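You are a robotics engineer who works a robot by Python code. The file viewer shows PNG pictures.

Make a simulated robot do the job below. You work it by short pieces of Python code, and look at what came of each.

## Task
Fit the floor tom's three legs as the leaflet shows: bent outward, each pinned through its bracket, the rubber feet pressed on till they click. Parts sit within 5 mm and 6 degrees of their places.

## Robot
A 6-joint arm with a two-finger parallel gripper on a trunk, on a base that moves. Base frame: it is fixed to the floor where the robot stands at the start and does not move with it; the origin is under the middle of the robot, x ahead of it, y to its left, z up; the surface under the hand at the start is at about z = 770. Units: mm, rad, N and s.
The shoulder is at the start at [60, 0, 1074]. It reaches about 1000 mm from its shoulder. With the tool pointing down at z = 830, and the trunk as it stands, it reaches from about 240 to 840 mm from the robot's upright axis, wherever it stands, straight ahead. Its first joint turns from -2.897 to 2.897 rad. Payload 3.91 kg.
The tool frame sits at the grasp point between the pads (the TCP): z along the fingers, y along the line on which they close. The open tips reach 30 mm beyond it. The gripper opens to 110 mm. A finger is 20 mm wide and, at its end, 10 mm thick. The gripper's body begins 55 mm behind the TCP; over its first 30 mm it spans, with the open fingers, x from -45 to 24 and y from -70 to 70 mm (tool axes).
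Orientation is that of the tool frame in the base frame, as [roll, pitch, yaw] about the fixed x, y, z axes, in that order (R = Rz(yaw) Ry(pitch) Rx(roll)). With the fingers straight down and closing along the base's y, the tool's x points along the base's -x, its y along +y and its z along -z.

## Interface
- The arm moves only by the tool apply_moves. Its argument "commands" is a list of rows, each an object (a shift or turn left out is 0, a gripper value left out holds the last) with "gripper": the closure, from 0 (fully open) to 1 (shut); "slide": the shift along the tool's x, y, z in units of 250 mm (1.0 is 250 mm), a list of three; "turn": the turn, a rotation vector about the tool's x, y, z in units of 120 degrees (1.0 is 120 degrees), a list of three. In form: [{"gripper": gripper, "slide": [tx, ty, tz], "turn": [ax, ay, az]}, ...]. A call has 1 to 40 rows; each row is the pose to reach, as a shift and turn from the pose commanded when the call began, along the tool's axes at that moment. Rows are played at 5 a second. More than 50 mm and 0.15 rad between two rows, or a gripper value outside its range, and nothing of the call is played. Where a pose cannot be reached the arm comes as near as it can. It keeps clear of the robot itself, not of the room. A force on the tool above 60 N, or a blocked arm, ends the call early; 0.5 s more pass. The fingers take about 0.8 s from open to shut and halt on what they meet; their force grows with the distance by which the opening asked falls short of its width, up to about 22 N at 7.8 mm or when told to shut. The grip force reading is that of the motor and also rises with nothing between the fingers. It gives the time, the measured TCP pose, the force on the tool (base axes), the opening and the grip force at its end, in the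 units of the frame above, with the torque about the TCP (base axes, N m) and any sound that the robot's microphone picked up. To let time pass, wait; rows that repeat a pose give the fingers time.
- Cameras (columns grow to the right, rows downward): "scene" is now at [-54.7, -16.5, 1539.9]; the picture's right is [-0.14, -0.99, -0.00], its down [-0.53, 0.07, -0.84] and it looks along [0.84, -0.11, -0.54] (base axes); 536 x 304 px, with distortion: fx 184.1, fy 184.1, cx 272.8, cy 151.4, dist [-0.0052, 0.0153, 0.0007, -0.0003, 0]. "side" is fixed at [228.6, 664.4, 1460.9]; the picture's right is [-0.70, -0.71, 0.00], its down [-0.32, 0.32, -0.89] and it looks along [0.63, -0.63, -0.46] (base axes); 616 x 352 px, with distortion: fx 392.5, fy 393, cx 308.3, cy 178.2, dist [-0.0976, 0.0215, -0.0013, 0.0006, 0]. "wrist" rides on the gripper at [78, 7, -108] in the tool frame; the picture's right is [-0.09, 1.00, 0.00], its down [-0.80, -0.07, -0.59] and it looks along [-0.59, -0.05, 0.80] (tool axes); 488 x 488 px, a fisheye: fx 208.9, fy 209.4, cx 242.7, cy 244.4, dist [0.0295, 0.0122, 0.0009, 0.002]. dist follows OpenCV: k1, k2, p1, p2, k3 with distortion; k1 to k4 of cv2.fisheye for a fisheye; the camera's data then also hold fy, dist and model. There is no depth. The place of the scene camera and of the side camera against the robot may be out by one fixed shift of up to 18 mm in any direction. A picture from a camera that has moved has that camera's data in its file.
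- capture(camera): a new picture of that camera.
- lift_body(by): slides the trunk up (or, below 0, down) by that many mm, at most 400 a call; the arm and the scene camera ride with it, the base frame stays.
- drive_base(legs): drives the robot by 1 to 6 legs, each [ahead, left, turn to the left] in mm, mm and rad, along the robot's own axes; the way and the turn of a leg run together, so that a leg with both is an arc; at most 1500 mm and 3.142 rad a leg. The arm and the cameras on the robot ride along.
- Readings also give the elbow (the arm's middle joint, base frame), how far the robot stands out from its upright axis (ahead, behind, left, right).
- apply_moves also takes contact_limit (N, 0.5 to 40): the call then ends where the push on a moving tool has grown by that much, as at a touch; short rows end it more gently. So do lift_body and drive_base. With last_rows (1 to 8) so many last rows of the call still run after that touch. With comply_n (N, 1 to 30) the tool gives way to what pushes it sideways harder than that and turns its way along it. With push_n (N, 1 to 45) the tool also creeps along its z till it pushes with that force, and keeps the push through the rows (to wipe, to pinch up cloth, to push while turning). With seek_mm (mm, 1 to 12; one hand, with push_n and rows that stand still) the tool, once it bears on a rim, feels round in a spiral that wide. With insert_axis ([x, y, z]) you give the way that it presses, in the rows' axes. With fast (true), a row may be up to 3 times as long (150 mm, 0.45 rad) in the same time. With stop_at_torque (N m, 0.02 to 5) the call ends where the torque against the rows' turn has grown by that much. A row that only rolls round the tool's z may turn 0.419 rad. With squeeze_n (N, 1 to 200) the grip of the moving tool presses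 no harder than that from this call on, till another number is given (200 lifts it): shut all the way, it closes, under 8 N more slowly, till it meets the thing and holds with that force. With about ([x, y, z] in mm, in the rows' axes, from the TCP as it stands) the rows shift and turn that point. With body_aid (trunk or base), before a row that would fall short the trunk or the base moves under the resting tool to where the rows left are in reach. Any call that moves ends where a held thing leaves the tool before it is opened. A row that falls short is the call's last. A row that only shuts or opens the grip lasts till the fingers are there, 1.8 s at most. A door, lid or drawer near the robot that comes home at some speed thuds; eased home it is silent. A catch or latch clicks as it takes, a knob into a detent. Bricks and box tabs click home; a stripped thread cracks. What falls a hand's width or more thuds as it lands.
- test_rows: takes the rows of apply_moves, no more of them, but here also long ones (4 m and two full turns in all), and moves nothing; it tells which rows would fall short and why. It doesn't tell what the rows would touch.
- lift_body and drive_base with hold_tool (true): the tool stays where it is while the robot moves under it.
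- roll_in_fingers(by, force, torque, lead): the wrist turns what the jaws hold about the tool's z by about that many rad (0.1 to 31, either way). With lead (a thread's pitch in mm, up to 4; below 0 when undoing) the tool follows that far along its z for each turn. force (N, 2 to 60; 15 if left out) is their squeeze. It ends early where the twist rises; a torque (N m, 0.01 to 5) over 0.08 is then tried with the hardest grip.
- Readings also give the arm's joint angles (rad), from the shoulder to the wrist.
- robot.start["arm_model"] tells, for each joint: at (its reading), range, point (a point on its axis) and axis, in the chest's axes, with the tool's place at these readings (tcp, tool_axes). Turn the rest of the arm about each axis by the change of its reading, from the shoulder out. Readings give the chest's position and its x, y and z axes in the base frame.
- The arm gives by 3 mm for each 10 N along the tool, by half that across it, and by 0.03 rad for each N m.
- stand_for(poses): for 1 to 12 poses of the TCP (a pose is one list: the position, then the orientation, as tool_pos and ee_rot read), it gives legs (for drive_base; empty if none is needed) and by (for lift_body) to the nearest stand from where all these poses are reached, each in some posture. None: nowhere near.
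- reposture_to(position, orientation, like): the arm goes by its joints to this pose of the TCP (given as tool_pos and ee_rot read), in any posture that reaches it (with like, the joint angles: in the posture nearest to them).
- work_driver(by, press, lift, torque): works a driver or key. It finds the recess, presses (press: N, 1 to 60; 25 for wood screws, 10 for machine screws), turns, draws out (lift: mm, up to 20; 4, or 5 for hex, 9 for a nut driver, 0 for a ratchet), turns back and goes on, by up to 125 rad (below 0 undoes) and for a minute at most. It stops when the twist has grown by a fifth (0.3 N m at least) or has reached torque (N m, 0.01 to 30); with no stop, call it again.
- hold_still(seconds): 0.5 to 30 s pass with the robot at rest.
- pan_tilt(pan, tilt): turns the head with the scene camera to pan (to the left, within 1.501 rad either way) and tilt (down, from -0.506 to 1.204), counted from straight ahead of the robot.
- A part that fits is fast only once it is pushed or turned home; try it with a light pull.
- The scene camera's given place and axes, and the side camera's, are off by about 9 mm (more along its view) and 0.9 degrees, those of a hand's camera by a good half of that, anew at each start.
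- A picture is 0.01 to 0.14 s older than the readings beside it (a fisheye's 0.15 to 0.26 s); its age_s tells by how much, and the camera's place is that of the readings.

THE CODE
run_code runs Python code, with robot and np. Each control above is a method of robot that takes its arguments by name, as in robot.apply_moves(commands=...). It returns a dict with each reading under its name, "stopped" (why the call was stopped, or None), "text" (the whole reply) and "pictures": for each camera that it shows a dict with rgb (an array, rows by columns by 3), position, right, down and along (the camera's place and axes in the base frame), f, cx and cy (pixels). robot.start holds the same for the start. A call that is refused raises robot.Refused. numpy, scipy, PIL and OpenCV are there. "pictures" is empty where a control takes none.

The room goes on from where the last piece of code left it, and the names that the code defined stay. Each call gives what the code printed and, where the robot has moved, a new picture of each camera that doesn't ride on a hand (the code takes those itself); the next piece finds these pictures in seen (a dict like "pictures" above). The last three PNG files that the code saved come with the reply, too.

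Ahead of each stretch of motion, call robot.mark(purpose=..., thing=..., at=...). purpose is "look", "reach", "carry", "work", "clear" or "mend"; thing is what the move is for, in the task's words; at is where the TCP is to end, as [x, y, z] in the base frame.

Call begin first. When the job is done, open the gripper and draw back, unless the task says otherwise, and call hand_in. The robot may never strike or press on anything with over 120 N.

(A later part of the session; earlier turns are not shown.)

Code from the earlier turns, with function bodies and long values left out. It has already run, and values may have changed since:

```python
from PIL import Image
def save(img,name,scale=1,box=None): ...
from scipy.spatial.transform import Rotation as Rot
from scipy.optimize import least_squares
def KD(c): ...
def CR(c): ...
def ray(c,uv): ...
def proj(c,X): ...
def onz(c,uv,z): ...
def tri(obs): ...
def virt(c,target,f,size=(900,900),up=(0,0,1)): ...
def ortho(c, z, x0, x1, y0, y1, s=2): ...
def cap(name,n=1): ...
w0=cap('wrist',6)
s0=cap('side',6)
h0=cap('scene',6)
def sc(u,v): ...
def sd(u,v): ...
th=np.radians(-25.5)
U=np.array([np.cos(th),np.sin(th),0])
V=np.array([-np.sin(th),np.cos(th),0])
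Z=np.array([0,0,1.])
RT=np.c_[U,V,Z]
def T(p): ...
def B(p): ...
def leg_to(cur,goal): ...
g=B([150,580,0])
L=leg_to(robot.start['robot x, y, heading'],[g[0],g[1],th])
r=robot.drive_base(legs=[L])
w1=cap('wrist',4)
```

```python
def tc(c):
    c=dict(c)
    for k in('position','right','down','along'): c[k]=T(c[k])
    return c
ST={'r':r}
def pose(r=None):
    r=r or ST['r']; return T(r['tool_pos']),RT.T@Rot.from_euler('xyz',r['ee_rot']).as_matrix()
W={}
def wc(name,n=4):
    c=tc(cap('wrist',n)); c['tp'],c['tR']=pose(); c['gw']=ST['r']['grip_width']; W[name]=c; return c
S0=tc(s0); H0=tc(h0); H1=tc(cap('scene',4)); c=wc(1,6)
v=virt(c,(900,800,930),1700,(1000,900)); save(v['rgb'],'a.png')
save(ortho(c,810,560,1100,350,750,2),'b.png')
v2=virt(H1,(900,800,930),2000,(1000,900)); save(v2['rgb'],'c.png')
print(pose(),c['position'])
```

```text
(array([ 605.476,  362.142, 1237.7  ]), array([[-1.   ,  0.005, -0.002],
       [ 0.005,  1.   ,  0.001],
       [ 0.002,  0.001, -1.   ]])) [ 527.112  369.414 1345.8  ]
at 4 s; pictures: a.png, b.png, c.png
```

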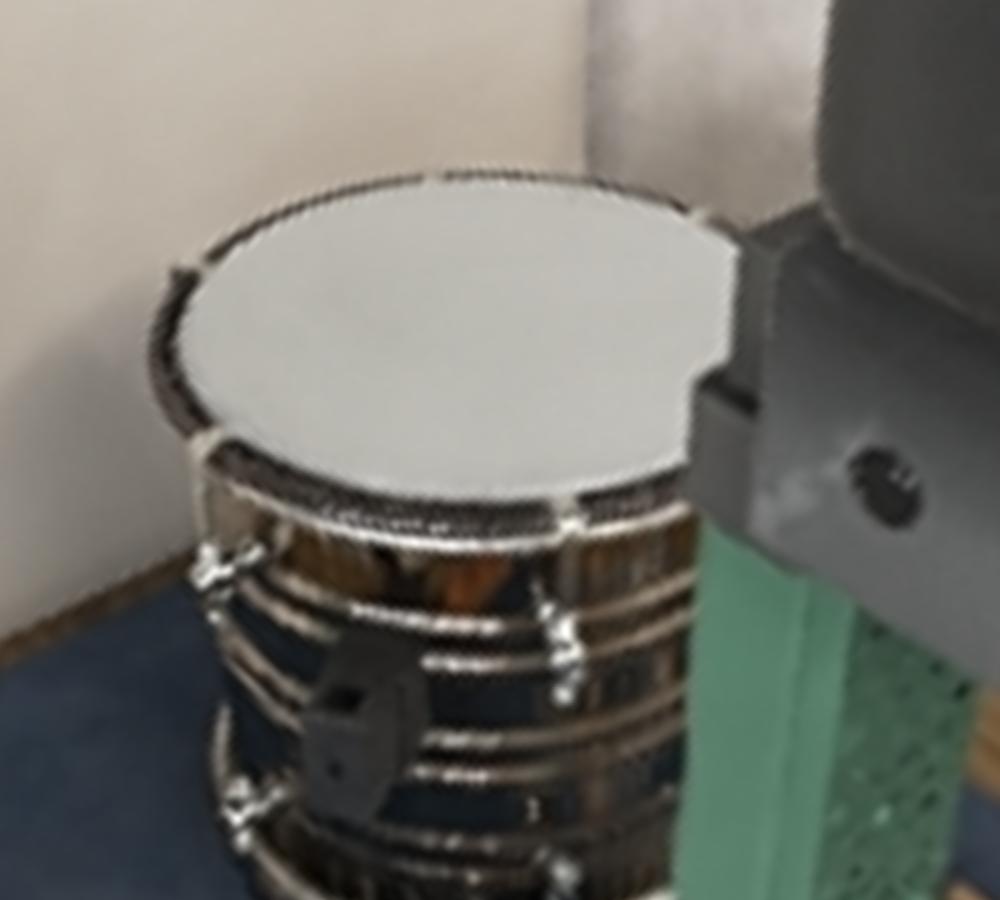

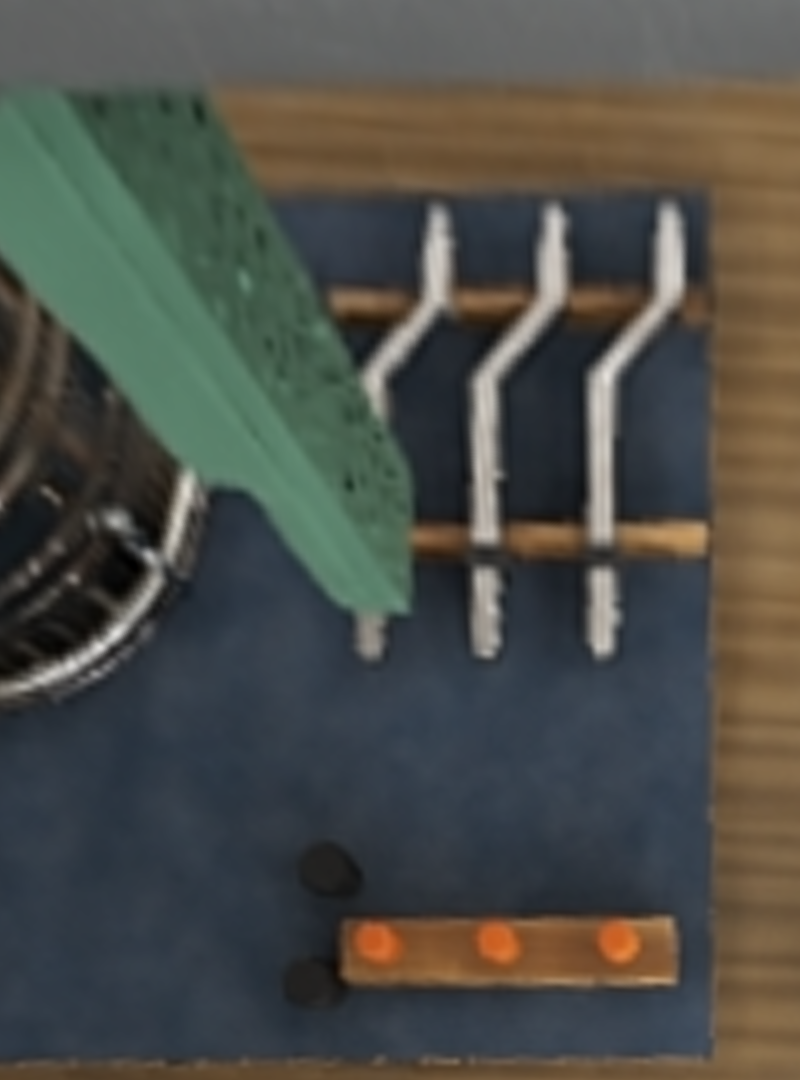

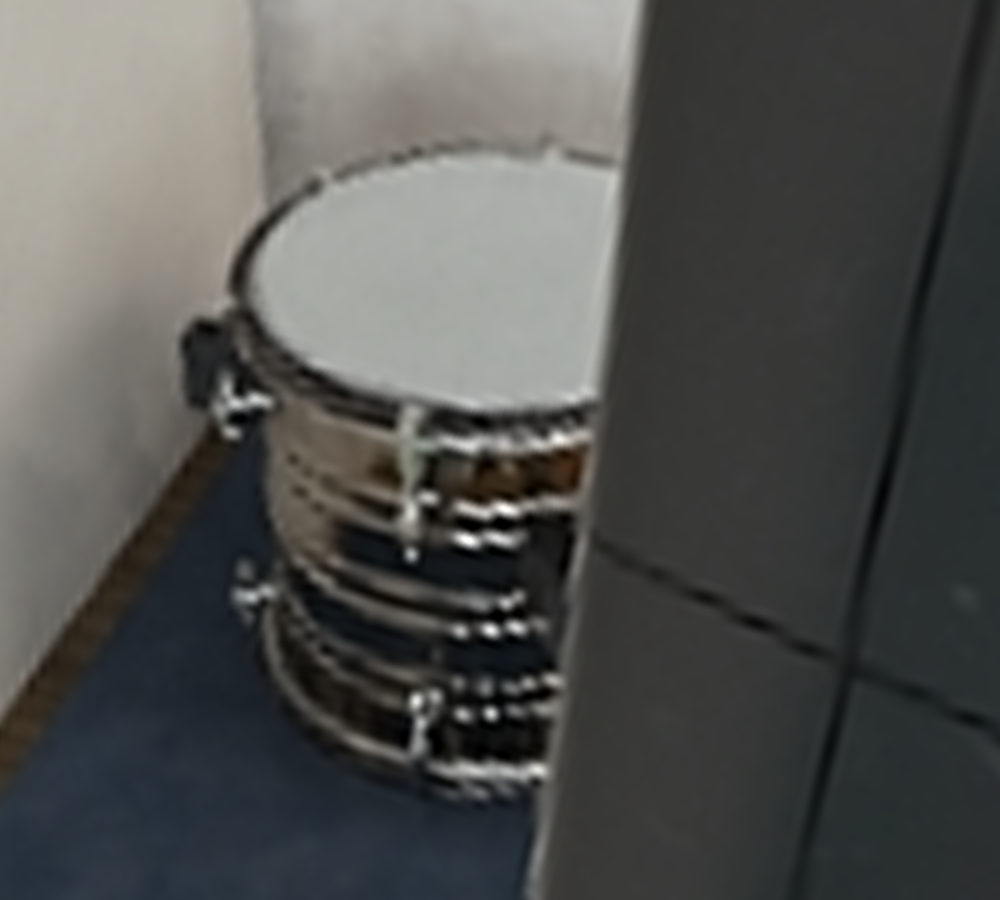

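```python
print('claw1',tri([(v,(205,438)),(v2,(412,412)),(S0,sd(320,249))]))
print('claw2',tri([(v,(567,505)),(S0,sd(511,177))]))
print('claw0',tri([(v,(193,265)),(v2,(232,308)),(S0,sd(124,232))]))
print('claw5',tri([(v,(433,180)),(v2,(325,180)),(S0,sd(152,145))]))
print('claw4',tri([(v,(698,218)),(v2,(548,150))]))
print('sockA',tri([(v,(343,700)),(S0,sd(478,327))]))
print('pinholeA',tri([(v,(335,769)),(S0,sd(492,366))]))
print('sockB',tri([(v2,(203,335)),(S0,sd(92,285))]))
c=W[1]
print('table corner L',onz(c,(443,105),770),'wall-floor',onz(c,(346.5,50),0),onz(c,(346.5,82),0))
print('wall corner az',ray(v,(588,100)),ray(v2,(258,100)),ray(S0,(48,90)))
A=[];b=[]
for cc,uv in[(v,(588,100)),(v2,(258,100)),(S0,(48.5,90))]:
    d=ray(cc,uv)[0]; n=np.array([-d[1],d[0]]);n/=np.linalg.norm(n);A.append(n);b.append(n@cc['position'][:2])
print('corner',np.linalg.lstsq(np.array(A),np.array(b),rcond=None)[:2])
AM=robot.start['arm_model']; JI=[0,1,3,4,5,6]
Q0=np.array(AM['at'])[JI]; JP=np.array(AM['point'])[JI]; JA=np.array(AM['axis'])[JI]; JA/=np.linalg.norm(JA,axis=1)[:,None]; JR=np.array(AM['range'])[JI]
TCP0=np.array(AM['tcp']); TR0=np.array(AM['tool_axes']).T
def rotm(a,t):
    a=np.array(a,float); a=a/np.linalg.norm(a); K=np.array([[0,-a[2],a[1]],[a[2],0,-a[0]],[-a[1],a[0],0]]); return np.eye(3)+np.sin(t)*K+(1-np.cos(t))*K@K
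def chest(r=None):
    r=r or ST['r']; return T(r['chest position']),RT.T@np.array(r['chest axes']).T
def fk(q,ch=None):
    p,R=ch or chest(); p=p.copy(); R=R.copy(); pts=[];ax=[]
    for i in range(6):
        pts.append(R@JP[i]+p); ax.append(R@JA[i])
        Ri=rotm(JA[i],q[i]-Q0[i]); p=p+R@(JP[i]-Ri@JP[i]); R=R@Ri
    return R@TCP0+p,R@TR0,np.array(pts),np.array(ax)
def qnow(): return np.array(ST['r']['joint angles'])[JI]
def ik(p,R,q,ch=None,n=60):
    q=np.array(q,float)
    for i in range(n):
        pp,RR,pts,ax=fk(q,ch); e=np.r_[(p-pp)/300,Rot.from_matrix(R@RR.T).as_rotvec()]
        if np.linalg.norm(e)<1e-4: break
        J=np.r_[np.cross(ax,pp-pts).T/300,ax.T]
        dq=J.T@np.linalg.solve(J@J.T+1e-4*np.eye(6),e); dq*=min(1,.4/np.abs(dq).max())
        q=np.clip(q+dq,JR[:,0],JR[:,1])
    return q,np.linalg.norm(e)
print(fk(qnow())[:3],pose())
for q3 in(0.035,.2,.4):
    f=fk(np.array([0,1.5,q3,0,0,0])); print(q3,np.linalg.norm(f[2][4]-f[2][1]),f[2][2],f[2][4],f[0])
```

```text
claw1 (array([ 770.795,  802.626, 1023.875]), [23.075794712240924, 13.33647735982533, 10.97596757833015])
claw2 (array([ 833.815,  691.299, 1017.114]), [14.248594137286359, 14.248594137286585])
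claw0 (array([ 839.84 ,  919.072, 1016.862]), [24.372254417708643, 12.525854522002245, 13.324120331116832])
claw5 (array([ 967.495,  919.167, 1016.587]), [27.821037823615857, 15.767754340275648, 13.433150646120179])
claw4 (array([1021.029,  806.06 , 1017.606]), [21.77328051692046, 21.773280516920547])
sockA (array([761.394, 721.824, 955.707]), [15.982919704332215, 15.982919704332335])
pinholeA (array([752.786, 717.05 , 932.668]), [16.075435589185044, 16.075435589184835])
sockB (array([924.915, 975.201, 953.802]), [0.46049935380886886, 0.4604993538085735])
table corner L [ 463.813 1011.305  770.   ] wall-floor [ 149.603 1021.861    0.   ] [ 353.229 1019.877    0.   ]
wall corner az [[ 0.633  0.654 -0.414]] [[ 0.821  0.367 -0.437]] [[ 0.943  0.266 -0.199]]
corner (array([1190.457, 1053.275]), array([11.44]))
(array([ 603.942,  362.825, 1235.744]), array([[-1.   ,  0.005, -0.001],
       [ 0.005,  1.   ,  0.001],
       [ 0.001,  0.001, -1.   ]]), array([[ 211.226,  578.257,  893.171],
       [ 211.212,  578.219, 1073.171],
       [ 290.342,  548.698, 1497.726],
       [ 397.444,  508.946, 1445.521],
       [ 604.212,  362.667, 1440.744],
       [ 604.085,  362.656, 1370.744]])) (array([ 605.476,  362.142, 1237.7  ]), array([[-1.   ,  0.005, -0.002],
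       [ 0.005,  1.   ,  0.001],
       [ 0.002,  0.001, -1.   ]]))
0.035 790.8419728537153 [ 636.58   576.2   1153.441] [ 997.869  509.413 1116.321] [1202.739  508.446 1123.68 ]
0.2 778.855408112547 [ 636.58   576.2   1153.441] [ 986.864  509.478 1057.433] [1190.161  508.526 1031.042]
0.4 757.3456468703405 [ 636.58   576.2   1153.441] [960.807 509.616 989.696] [1154.809  508.717  923.443]
at 4 s; pictures: none, as the robot has not moved
```

```python
from scipy.spatial.transform import Slerp
from scipy.ndimage import gaussian_filter1d
def RZX(z,x):
    z=np.array(z,float);z/=np.linalg.norm(z);x=np.array(x,float);x-=z*(x@z);x/=np.linalg.norm(x);return np.c_[x,np.cross(z,x),z]
def dirv(az,el=0):
    a,e=np.radians([az,el]);return np.array([np.cos(a)*np.cos(e),np.sin(a)*np.cos(e),np.sin(e)])
def path(wps,start=None,step=40,rstep=.13,blend=.6,ease=True):
    # wps: list of (p,R); returns per-row poses
    L=[start or pose()]+[(np.array(p,float),R) for p,R in wps]
    s=[0]
    for a,b in zip(L,L[1:]): s.append(s[-1]+max(np.linalg.norm(b[0]-a[0])/step,Rot.from_matrix(a[1].T@b[1]).magnitude()/rstep,1e-3))
    s=np.array(s);N=400;ss=np.linspace(0,s[-1],N)
    Pp=np.array([np.interp(ss,s,[l[0][k] for l in L]) for k in range(3)]).T
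    Qq=Slerp(s,Rot.from_matrix([l[1] for l in L]))(np.clip(ss,0,s[-1])).as_quat()
    for i in range(1,N):
        if Qq[i]@Qq[i-1]<0:Qq[i]*=-1
    X=np.c_[Pp,Qq]
    if len(L)>2 and blend>0:
        E=np.r_[2*X[0]-X[:0:-1],X,2*X[-1]-X[-2::-1]]
        X=gaussian_filter1d(E,min(blend/s[-1]*N,N/5),axis=0)[N-1:2*N-1]
    n=1
    while True:
        wv=np.minimum(1,np.minimum(np.arange(1,n+1),np.arange(n,0,-1))/(2.5 if ease else 1))
        if wv.sum()>=s[-1]:break
        n+=1
    tt=np.cumsum(wv)/wv.sum()*s[-1]
    Y=np.array([np.interp(tt,ss,X[:,k]) for k in range(7)]).T
    out=[(y[:3],Rot.from_quat(y[3:]).as_matrix()) for y in Y]; out[-1]=L[-1]
    return out
def rows(ps,gw=None,base=None):
    p0,R0=base or pose(); out=[]
    for i,(p,R) in enumerate(ps):
        d=dict(slide=[float(a) for a in R0.T@(p-p0)/250],turn=[float(a) for a in Rot.from_matrix(R0.T@R).as_rotvec()/np.radians(120)])
        g=gw[i] if isinstance(gw,(list,np.ndarray)) else gw
        if g is not None: d['gripper']=float(np.clip(1-g/110,0,1))
        out.append(d)
    return out
def rep(r):
    ST['r']=r;p,R=pose()
    print('stopped',r['stopped'],'| p',p.round(1),'z',R[:,2],'x',R[:,0],'| F',T(r['wrist_force']).round(1),'M',T(r['ft_torque']).round(2),'| grip',r['grip_width'],r['gripper_force'],'| q',qnow())
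    known=('t:','tool_pos','ee_rot','wrist_force','ft_torque','grip_width','gripper_force','joint angles','elbow','trunk','robot x','stands','chest','head pan')
    for l in r['text'].split('\n'):
        if not l.startswith(known): print('  >',l)
    return r
def play(ps,gw=None,**k): return rep(robot.apply_moves(commands=rows(ps,gw),**k))
def go(wps,gw=None,step=40,rstep=.13,blend=.6,hold=0,ease=True,**k):
    ps=path(wps,step=step,rstep=rstep,blend=blend,ease=ease); ps+= [ps[-1]]*hold
    return play(ps,gw,**k)
def mark(pu,thing,p): robot.mark(purpose=pu,thing=thing,at=[float(a) for a in B(p)])
def sim(ps,q=None,ch=None,show=True):
    q=qnow() if q is None else q; out=[]
    for p,R in ps:
        q,e=ik(p,R,q,ch); out.append(np.r_[q,e])
    out=np.array(out)
    if show: print(out[::max(1,len(out)//8)].round(2),out[-1].round(2),'max e',out[:,6].max().round(4),'max dq',np.abs(np.diff(out[:,:6],axis=0)).max(0).round(2) if len(out)>1 else '')
    return out
Rdown=RZX([0,0,-1],[-1,0,0])
mark('reach','leg',(897,565,825))
r=go([((790,580,1090),Rdown)])
c=wc(2); save(c['rgb'],'w.png',2)
```

```text
stopped None | p [ 789.5  582.8 1087.2] z [-0.002 -0.002 -1.   ] x [-1.     0.005  0.002] | F [0.3 0.  0.7] M [0.01 0.   0.  ] | grip 110.0 0.1 | q [-0.124  0.7    1.131  0.     1.311  0.126]
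  > joints allow a turn about the tool's z of: [2.793, -3.142]
at 6 s; pictures: scene, side, w.png
```

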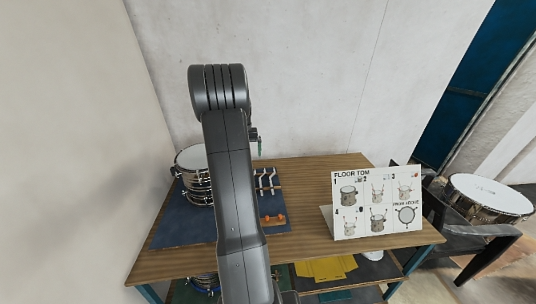

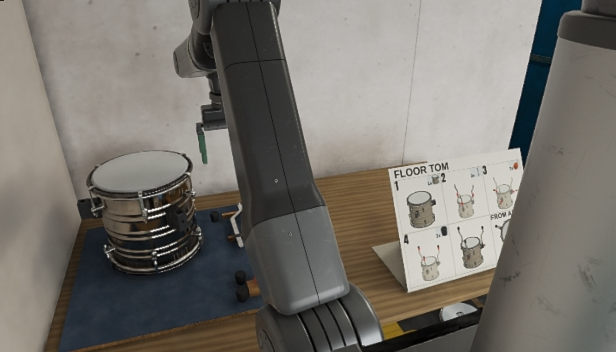

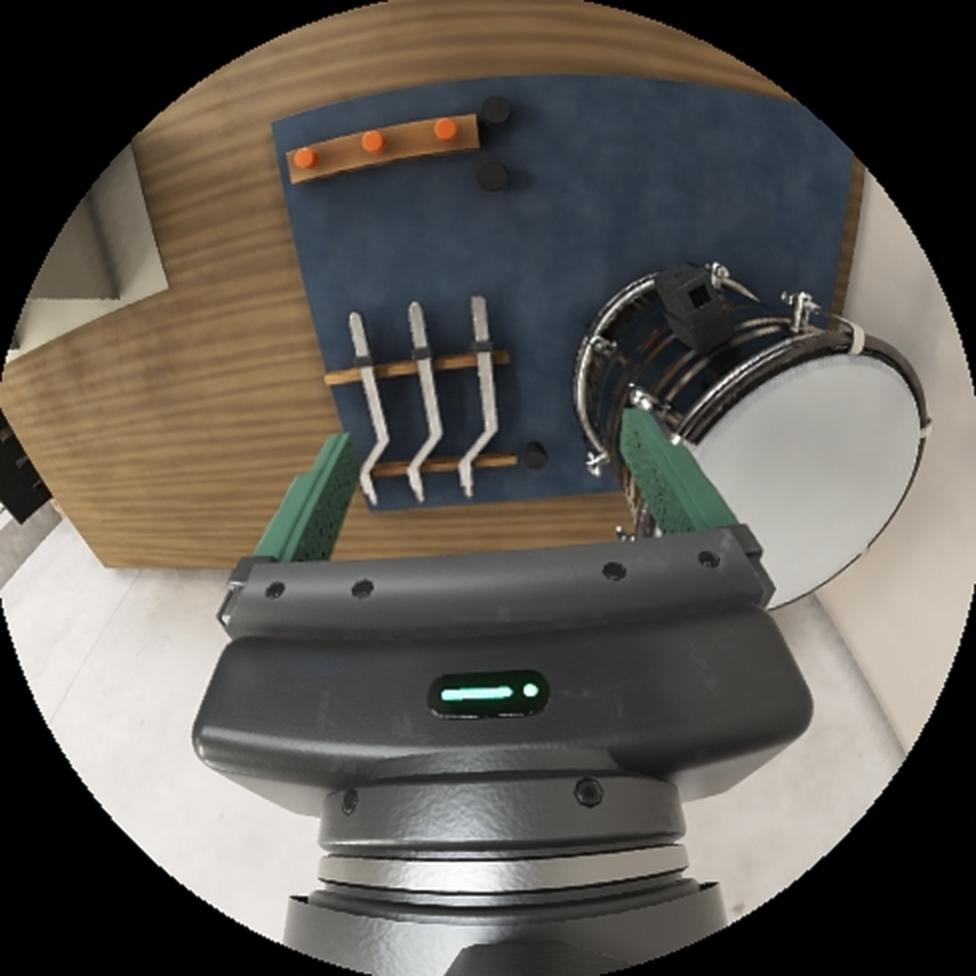

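```python
def gam(img,g=.55): return (255*(img/255.)**g).astype(np.uint8)
def tiltR(a,yaw=0): # a>0: fingers lean back toward the robot
    a=np.radians(a); return rotm([0,0,1],np.radians(yaw))@RZX([-np.sin(a),0,-np.cos(a)],[-1,0,0])
c=W[2]
va=virt(c,onz(c,(350,147),956),1800,(700,700),up=(1,0,0)); save(gam(va['rgb']),'a.png')
print(tri([(W[2],(350,147)),(v,(343,700))]))
print('leg tips',tri([(W[2],(239,148.5)),(W[1],(318.5,197))]),tri([(W[2],(177,156.5)),(W[1],(279,198.5))]))
ps=path([((885,560,915),tiltR(20))]); sim(ps)
r=play(ps,gw=42)
c=wc(3); save(c['rgb'],'w.png',2)
```

```text
(array([763.357, 727.94 , 928.215]), [1.693421440948179, 1.6934214409483617])
leg tips (array([787.296, 576.624, 778.653]), [0.00865029552687561, 0.008650295526880295]) (array([784.794, 452.611, 783.14 ]), [1.137422105102688, 1.1374221051028524])
[[-0.12  0.74  1.1   0.    1.33  0.12  0.  ]
 [-0.11  0.82  1.03  0.01  1.36  0.11  0.  ]
 [-0.1   0.92  0.94  0.01  1.42  0.09  0.  ]
 [-0.09  1.03  0.83  0.02  1.49  0.08  0.  ]
 [-0.08  1.15  0.69  0.02  1.57  0.07  0.  ]
 [-0.07  1.25  0.57  0.02  1.65  0.06  0.  ]
 [-0.07  1.3   0.49  0.02  1.7   0.06  0.  ]] [-0.07  1.3   0.49  0.02  1.7   0.06  0.  ] max e 0.0 max dq [0.01 0.11 0.13 0.01 0.08 0.01]
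stopped None | p [885.9 558.7 917.8] z [-0.339  0.    -0.941] x [-0.941 -0.001  0.339] | F [0.7 0.1 0. ] M [-0.01 -0.03 -0.03] | grip 41.5 0.1 | q [-0.066  1.288  0.504  0.021  1.695  0.059]
  > joints allow a turn about the tool's z of: [2.967, -2.967]
at 8 s; pictures: scene, side, a.png, w.png
```

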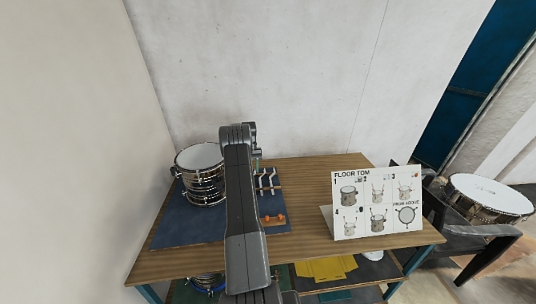

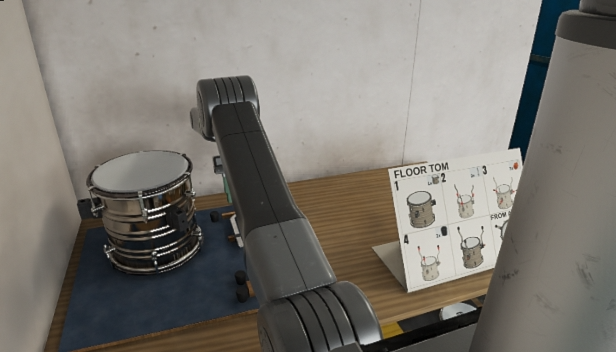

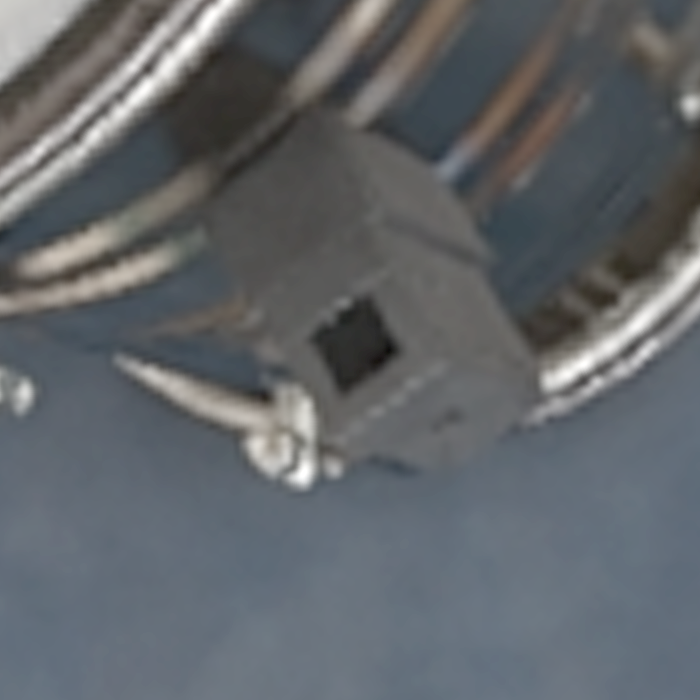

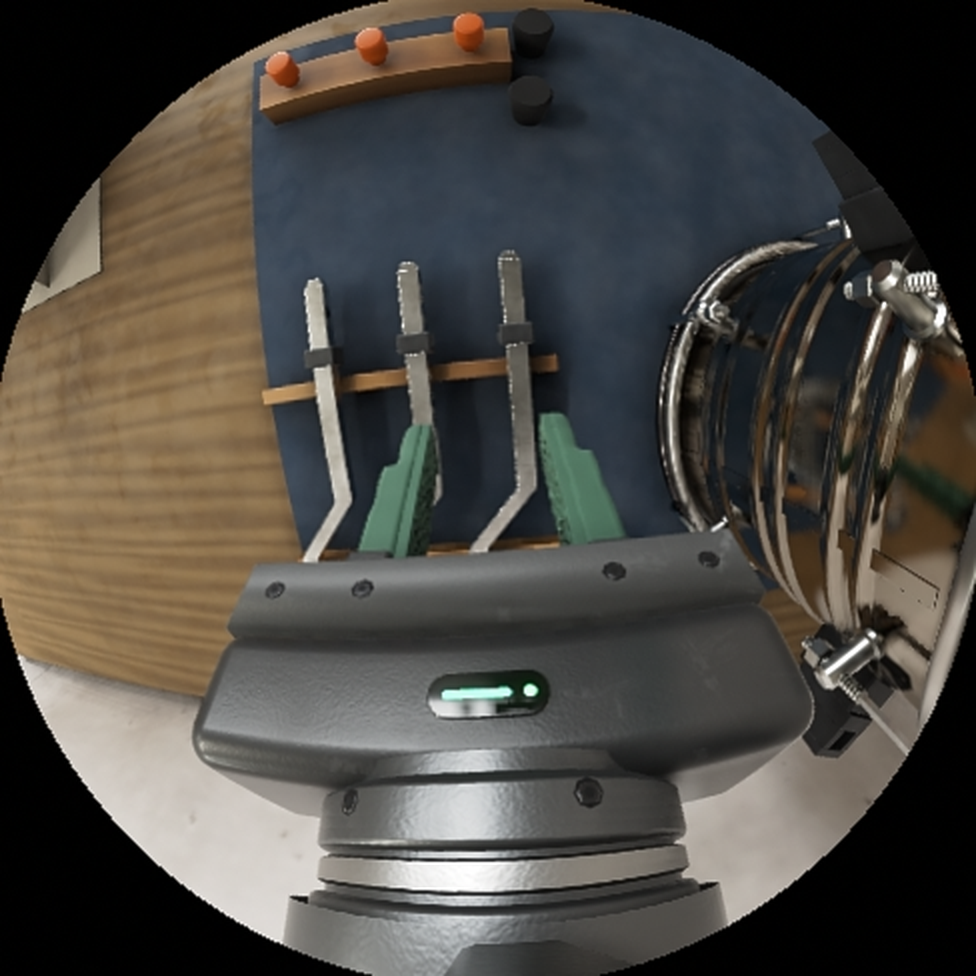

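```python
from PIL import ImageDraw
def crop(c,cx,cy,hw,hh=None,s=8,g=.7,pts=None,lines=None,tick=10):
    hh=hh or hw; x0,y0=int(round(cx-hw)),int(round(cy-hh))
    im=Image.fromarray(gam(c['rgb'],g)).crop((x0,y0,x0+2*hw,y0+2*hh)).resize((2*hw*s,2*hh*s),Image.BICUBIC)
    d=ImageDraw.Draw(im); f=lambda p:((p[0]-x0+.5)*s,(p[1]-y0+.5)*s)
    for x in range(-(-x0//tick)*tick,x0+2*hw,tick):
        X=f((x,0))[0]; d.line([(X,0),(X,6)],fill='yellow'); d.text((X-8,7),str(x),fill='yellow')
        for y in range(-(-y0//tick)*tick,y0+2*hh,tick):
            Y=f((0,y))[1]; d.rectangle([X-.5,Y-.5,X+.5,Y+.5],fill='cyan')
    for y in range(-(-y0//tick)*tick,y0+2*hh,tick):
        Y=f((0,y))[1]; d.line([(0,Y),(6,Y)],fill='yellow'); d.text((8,Y-5),str(y),fill='yellow')
    if pts is not None:
        for p in pts:
            X,Y=f(p); d.line([(X-4,Y),(X+4,Y)],fill='red'); d.line([(X,Y-4),(X,Y+4)],fill='red')
    if lines is not None:
        for l in lines: d.line([f(p) for p in l],fill='red')
    return im
def sheet(ims,name,cols=2):
    w=max(i.width for i in ims);h=max(i.height for i in ims);n=-(-len(ims)//cols)
    S=Image.new('RGB',(w*min(cols,len(ims)),h*n))
    for k,i in enumerate(ims):S.paste(i,((k%cols)*w,(k//cols)*h))
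    S.save(name)
os_=[Image.fromarray(gam(ortho(W[k],776,520,1120,150,750,1),.7)) for k in(1,2,3)]
sheet(os_,'a.png',2)
sheet([crop(W[1],300,145,50,25,6),crop(W[2],195,68,70,35,5),crop(W[3],203,35,80,35,4),crop(W[1],295,230,45,38,6),crop(W[2],220,200,62,60,5),crop(W[3],205,168,80,50,4)],'b.png',2)
sheet([crop(W[2],165,235,25,25,10),crop(W[2],328,222,25,25,10),crop(W[3],205,230,25,25,10),crop(W[3],285,225,25,25,10)],'c.png',2)
```

```text
at 8 s; pictures: a.png, b.png, c.png
```

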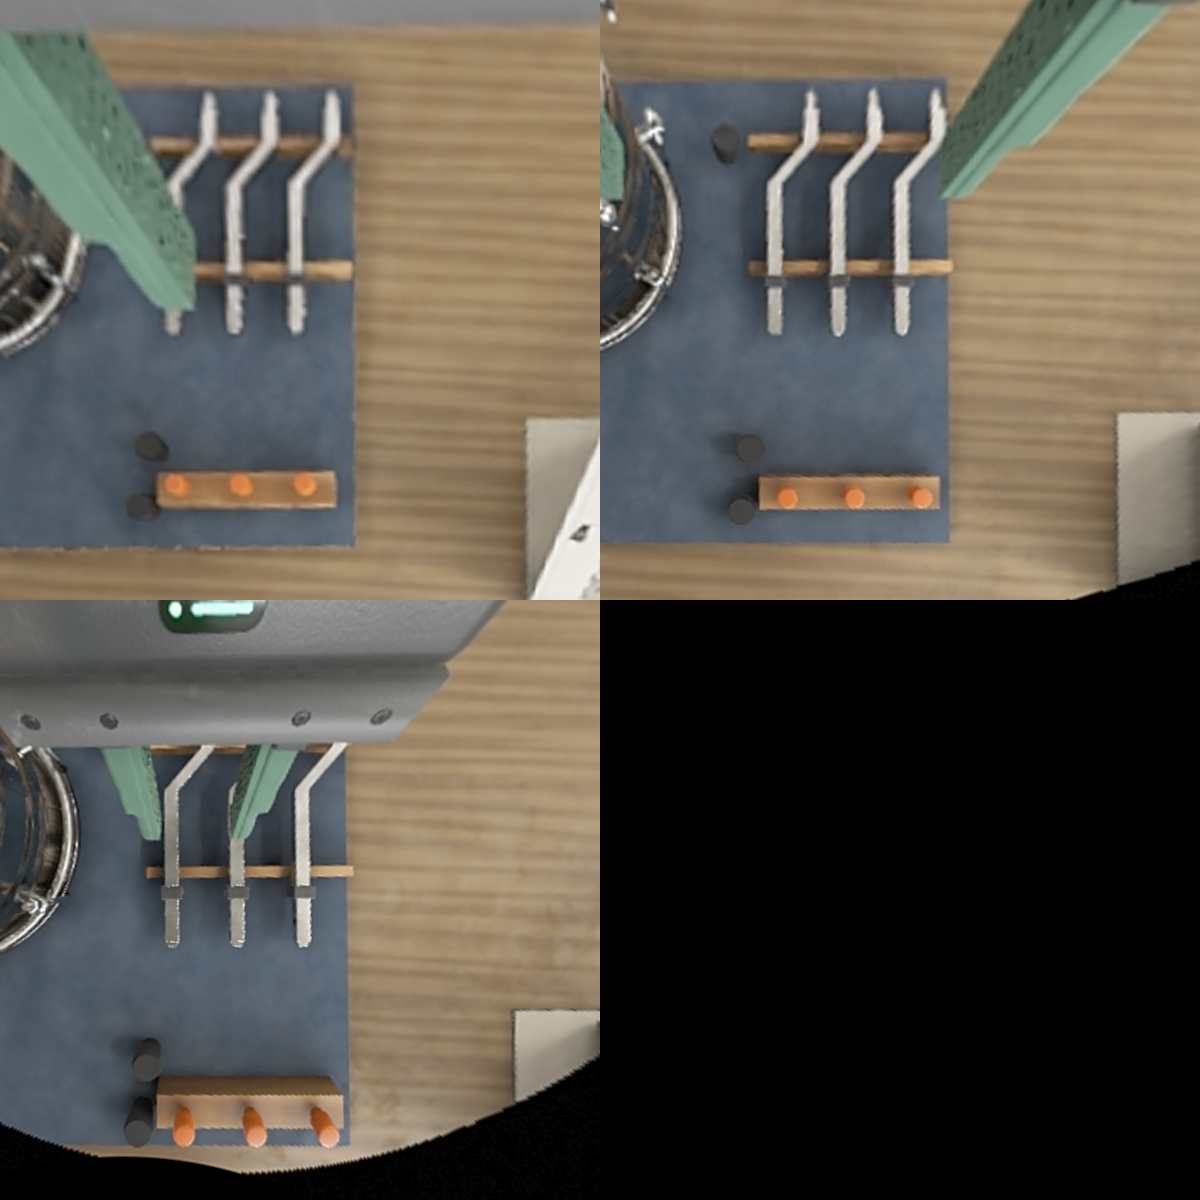

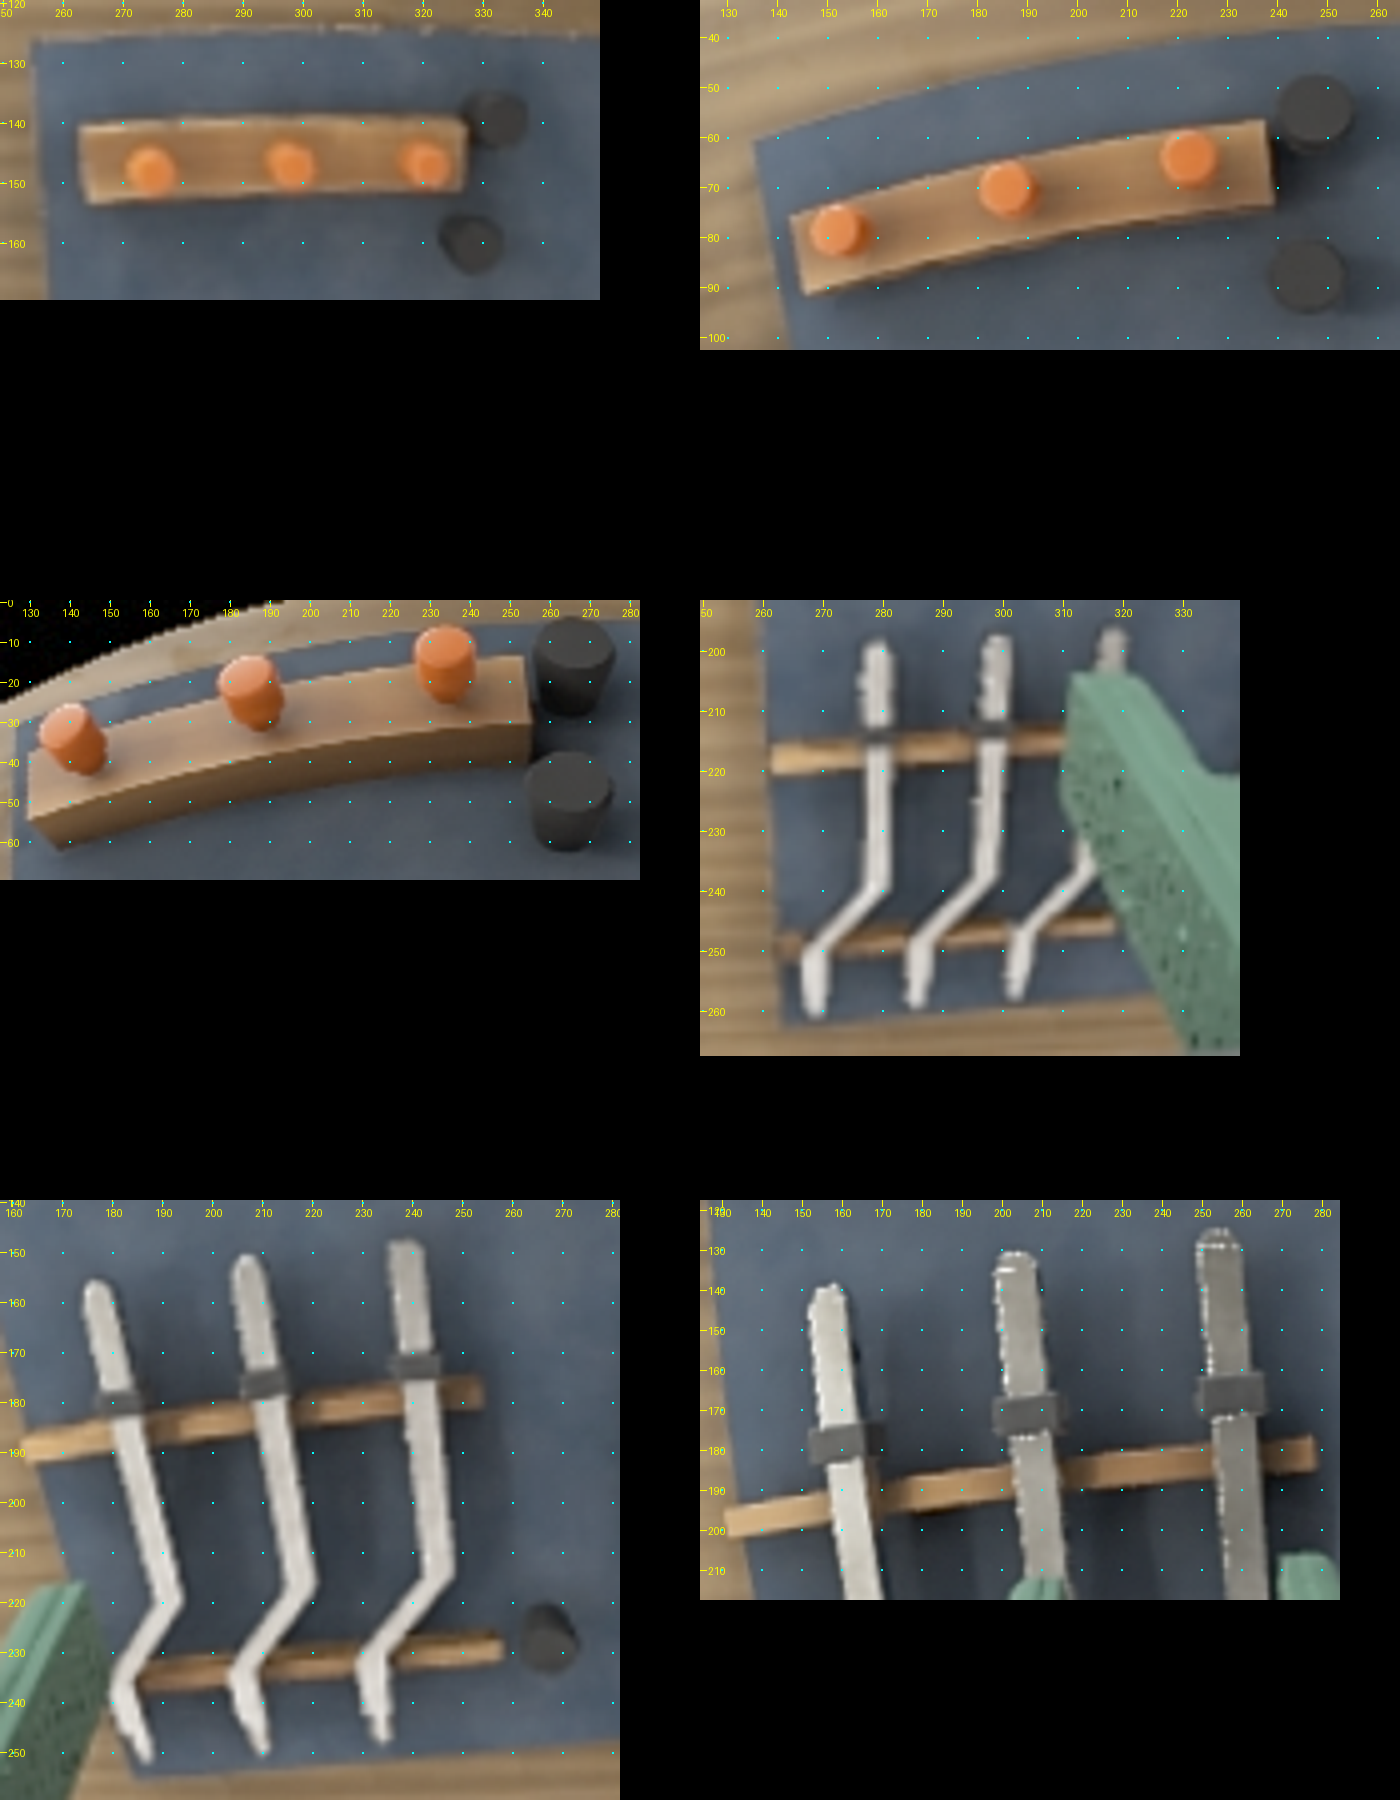

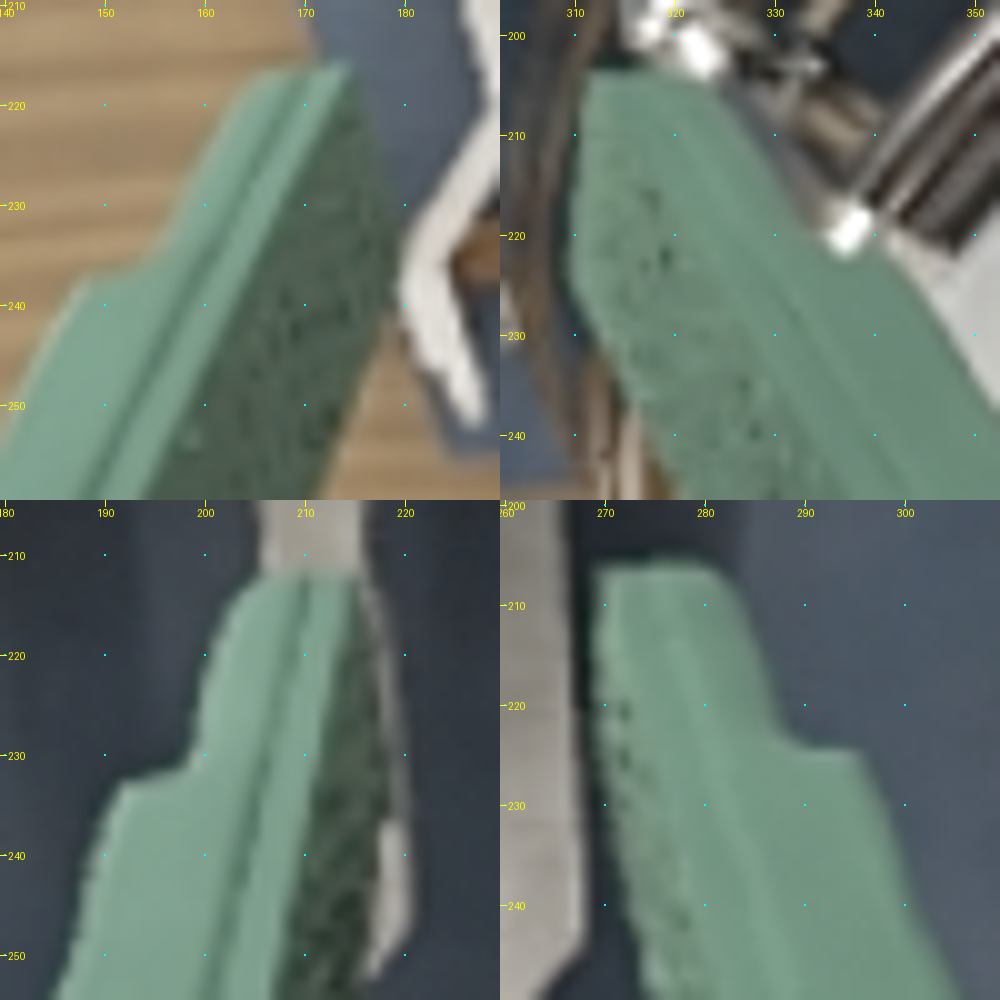

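```python
MP=np.mean([W[k]['tR'].T@(W[k]['position']-W[k]['tp']) for k in W],0); MR=Rot.from_matrix([W[k]['tR'].T@CR(W[k]) for k in W]).mean().as_matrix()
for k in W: print(W[k]['tR'].T@(W[k]['position']-W[k]['tp']),Rot.from_matrix(MR.T@W[k]['tR'].T@CR(W[k])).as_rotvec()*1000)
def o2p(k,x,y): return tuple(proj(W[k],[1120-y,750-x,776])[0])
OBS={
'pin3':{1:(274.5,148.6),2:(151.3,78.6),3:(138.6,30.6)},
'pin2':{1:(298.5,147.3),2:(185.4,70.1),3:(184.2,18.3)},
'pin1':{1:(321.2,147.1),2:(222.1,63.6),3:(233.7,11)},
'blkFR':{1:(262.7,140.3),2:(142.3,75.6),3:(129.6,37.8)},
'blkBR':{1:(264,153.6),2:(145.4,91.6),3:(129.4,54.4)},
'blkFL':{1:(327.5,139.8),2:(237.6,56.4),3:(253.4,13.4)},
'blkBL':{1:(326.5,151.2),2:(239.4,73.3),3:(255.3,29.8)},
'footF':{1:(333,139.4),2:(247.6,54),3:(266,10.3)},
'footM':{1:(328.7,160.6),2:(246,87.5),3:(264.8,44.8)},
'col3':{1:(279,213.7),2:(181,180),3:(159,178.5)},
'col2':{1:(298.6,212.3),2:(210.3,176.3),3:(205.6,171.4)},
'col1':{2:(240.6,172.8),3:(257,166)},
'barR':{1:(261.3,219),2:(162.3,189.8),3:(131,198.6)},
'barL':{2:(254.3,178.8),3:(278.3,180.8)},
'matFR':{1:(254.8,126.4),2:(135,61)},
'matBR':{1:(262.6,262.6),2:(184.3,255.4)},
'leaf':{1:o2p(1,526,419.5),2:o2p(2,516.5,412.5),3:o2p(3,514,410)},
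}
FING=[((10,-55,30),(174.5,215.3)),((10,55,30),(311.2,203.3)),((-10,-55,30),(180.3,236.5)),((-10,55,30),(309.5,225)),((10,-20.75,30),(215.5,211.5)),((10,20.75,30),(268.8,206.2))]
CAL=np.zeros(6); DV={}
def cam(k,cal=None,dv=None):
    c=dict(W[k]); cal=CAL if cal is None else cal; dv=DV.get(k,np.zeros(6)) if dv is None else dv
    tR=Rot.from_rotvec(dv[3:]).as_matrix()@CR(W[k])@MR.T; tp=W[k]['tp']+dv[:3]
    R=tR@Rot.from_rotvec(cal[3:]).as_matrix()@MR
    c.update(position=tp+tR@(MP+cal[:3]),right=R[:,0],down=R[:,1],along=R[:,2]); return c
def camtool(k=1,cal=None):
    cal=CAL if cal is None else cal; c=dict(W[k]); R=Rot.from_rotvec(cal[3:]).as_matrix()@MR
    c.update(position=MP+cal[:3],right=R[:,0],down=R[:,1],along=R[:,2]); return c
PT={}
def BA(sp=.7,sr=.002,sf=1.,verbose=True):
    global CAL
    names=[n for n in OBS if len(OBS[n])>1]; ks=sorted({k for n in names for k in OBS[n]})
    X0=np.array([tri([(cam(k),uv) for k,uv in OBS[n].items()])[0] for n in names])
    idx={k:[i for i,n in enumerate(names) if k in OBS[n]] for k in ks}; uvs={k:np.array([OBS[names[i]][k] for i in idx[k]]) for k in ks}
    def res(x,det=False):
        cal=x[:6];dv=x[6:6+6*len(ks)].reshape(-1,6);X=x[6+6*len(ks):].reshape(-1,3);o=[]
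        for j,k in enumerate(ks): o.append(((proj(cam(k,cal,dv[j]),X[idx[k]])-uvs[k])/.4).ravel())
        o.append(((proj(camtool(1,cal),[f[0] for f in FING])-[f[1] for f in FING])/sf).ravel())
        if det:return o
        o+= [cal[:3]/4,cal[3:]/.008,(dv[:,:3]/sp).ravel(),(dv[:,3:]/sr).ravel()]
        return np.concatenate(o)
    s=least_squares(res,np.r_[CAL,np.zeros(6*len(ks)),X0.ravel()],x_scale='jac',loss='soft_l1',f_scale=2)
    CAL=s.x[:6]; C=np.sqrt(np.diag(np.linalg.inv(s.jac.T@s.jac)))
    for j,k in enumerate(ks):DV[k]=s.x[6+6*j:12+6*j]
    X=s.x[6+6*len(ks):].reshape(-1,3);SX=C[6+6*len(ks):].reshape(-1,3)
    o=res(s.x,True)
    print('cal',CAL[:3],CAL[3:]*1000,'+-',C[:3],C[3:6]*1000,'fing',o[-1].round(1))
    for j,k in enumerate(ks): print(k,DV[k][:3].round(1),(DV[k][3:]*1000).round(1),'rms px',round(.4*np.sqrt(np.mean(o[j]**2)),2),'worst',names[idx[k][np.abs(o[j]).argmax()//2]],round(.4*np.abs(o[j]).max(),1))
    for n,x,sx in zip(names,X,SX):
        PT[n]=x
        if verbose is True or (verbose and any(n.startswith(a) for a in verbose)): print(n,x.round(1),sx.round(1))
print(proj(camtool(),[f[0] for f in FING])-[f[1] for f in FING])
BA()
```

```text
[  78.613    6.98  -107.939] [-2.142  0.348 -0.765]
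[  76.809    7.837 -108.259] [0.073 0.496 1.422]
[  78.415    7.731 -109.81 ] [ 2.069 -0.844 -0.657]
[[-4.374 -1.246]
 [ 2.551 -0.617]
 [-3.751 -1.156]
 [ 2.035  0.366]
 [-2.576 -1.958]
 [ 0.003 -1.111]]
cal [ 5.065 -2.477 -5.703] [-12.424  -5.981  -0.975] +- [0.955 0.693 1.05 ] [4.091 3.967 3.901] fing [-0.5 -0.   0.4  0.5 -0.2 -0.8  0.   0.4 -0.  -0.7  0.   0.2]
1 [0.1 0.4 0.2] [ 1.7 -0.5 -1. ] rms px 0.26 worst blkBR 0.5
2 [-0.3 -0.3  0.2] [-1.2  0.5  0.2] rms px 0.17 worst blkFR 0.5
3 [ 0.2 -0.1 -0.4] [ 0.6 -0.5  1.3] rms px 0.13 worst pin3 0.3
pin3 [627.5 446.4 824.7] [1.4 1.5 1.8]
pin2 [627.1 506.8 824.9] [1.3 1.4 1.8]
pin1 [626.7 567.  824.7] [1.3 1.4 1.8]
blkFR [610.5 419.6 798.4] [1.6 1.7 2. ]
blkBR [643.6 421.8 802.2] [1.5 1.6 2. ]
blkFL [611.5 592.7 801.6] [1.4 1.5 2. ]
blkBL [642.5 592.2 803. ] [1.3 1.4 2. ]
footF [609.3 609.2 804.3] [1.4 1.5 2. ]
footM [669.  601.2 804.3] [1.3 1.4 2. ]
col3 [828.9 456.2 802.4] [1.2 1.3 2.5]
col2 [828.7 516.8 803.5] [1.1 1.1 2.7]
col1 [828.3 577.3 803.7] [1.  1.  3.2]
barR [848.4 404.1 789.7] [1.4 1.5 2.5]
barL [847.3 603.2 791.2] [1.1 1.2 3.6]
matFR [573.9 402.6 779.6] [1.7 1.9 2.8]
matBR [1043.9  402.7  774.5] [3.9 2.  4.8]
leaf [704.1 226.6 767.7] [2.  2.1 2.4]
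at 8 s; pictures: none, as the robot has not moved
```

```python
BA(sp=.05,sr=.0002,verbose=False)
MP=np.array([78,7.3,-108.4])
def tpose(k,dv=None):
    dv=DV.get(k,np.zeros(6)) if dv is None else dv
    tR0=CR(W[k])@MR.T; return W[k]['position']-tR0@MP+dv[:3],Rot.from_rotvec(dv[3:]).as_matrix()@tR0
def cam(k,cal=None,dv=None):
    c=dict(W[k]); cal=CAL if cal is None else cal
    tp,tR=tpose(k,dv); R=tR@Rot.from_rotvec(cal[3:]).as_matrix()@MR
    c.update(position=tp+tR@(MP+cal[:3]),right=R[:,0],down=R[:,1],along=R[:,2]); return c
BA(sp=.05,sr=.0002,verbose=True)
print(tpose(3),pose(),fk(qnow())[:2])
sheet([crop(W[1],385,210,25,25,10,.5),crop(W[2],348,152,25,25,10,.5),crop(W[3],425,355,30,30,8,.5),crop(W[3],430,100,40,40,6,.5)],'c.png',2)
```

```text
cal [ 6.379 -2.87  -7.382] [-13.974  -9.65   -3.292] +- [0.893 0.435 0.95 ] [2.071 2.817 2.259] fing [ 0.3 -0.4 -0.4  0.4  0.4 -1.5 -0.8 -0.   0.3 -1.  -0.2 -0. ]
1 [0. 0. 0.] [ 0.1 -0.  -0. ] rms px 0.34 worst blkBR 0.9
2 [-0. -0.  0.] [-0.2  0.1  0. ] rms px 0.29 worst blkFR 0.7
3 [ 0.  0. -0.] [ 0.  -0.1 -0. ] rms px 0.18 worst col2 0.4
cal [  8.246  -2.926 -10.014] [-17.215 -14.635  -1.689] +- [1.107 0.534 1.215] [2.384 3.208 2.558] fing [ 1.4 -0.6 -1.6  0.1  1.4 -2.  -1.9 -0.8  0.8 -1.2 -0.7 -0.3]
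1 [0. 0. 0.] [ 0.2 -0.1 -0. ] rms px 0.47 worst blkBR 1.3
2 [-0.  -0.1  0. ] [-0.4  0.2  0. ] rms px 0.53 worst blkFR 1.1
3 [ 0.  0. -0.] [ 0.1 -0.1 -0. ] rms px 0.25 worst blkFR 0.5
pin3 [628.9 448.9 830.2] [1.2 1.1 1.5]
pin2 [628.3 508.7 830.3] [1.2 1.  1.4]
pin1 [628.  568.6 830.4] [1.1 1.  1.4]
blkFR [611.6 421.7 803. ] [1.4 1.3 1.7]
blkBR [645.1 424.5 808. ] [1.3 1.2 1.6]
blkFL [612.9 594.4 807.1] [1.2 1.1 1.5]
blkBL [643.8 593.7 809. ] [1.1 1.  1.5]
footF [610.7 610.8 809.9] [1.2 1.1 1.5]
footM [670.1 602.6 810.6] [1.1 1.  1.6]
col3 [829.1 458.3 810.1] [0.8 1.  2.2]
col2 [829.  518.4 811.2] [0.7 0.8 2.4]
col1 [828.6 578.7 811.9] [0.6 0.7 3. ]
barR [848.5 406.4 797.3] [1.  1.3 2.4]
barL [847.7 604.4 799.1] [0.7 0.9 3.4]
matFR [575.3 403.8 778.5] [1.4 1.4 2.5]
matBR [1047.6  404.6  778.7] [3.4 1.6 4.5]
leaf [705.1 229.5 772.6] [1.6 1.8 1.9]
(array([885.713, 559.066, 919.171]), array([[-0.94 , -0.002, -0.341],
       [-0.001,  1.   , -0.001],
       [ 0.341, -0.   , -0.94 ]])) (array([885.869, 558.702, 917.8  ]), array([[-0.941, -0.001, -0.339],
       [-0.001,  1.   ,  0.   ],
       [ 0.339,  0.001, -0.941]])) (array([884.807, 560.415, 917.631]), array([[-0.94 , -0.001, -0.341],
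       [-0.001,  1.   , -0.001],
       [ 0.341, -0.   , -0.94 ]]))
at 8 s; pictures: c.png
```

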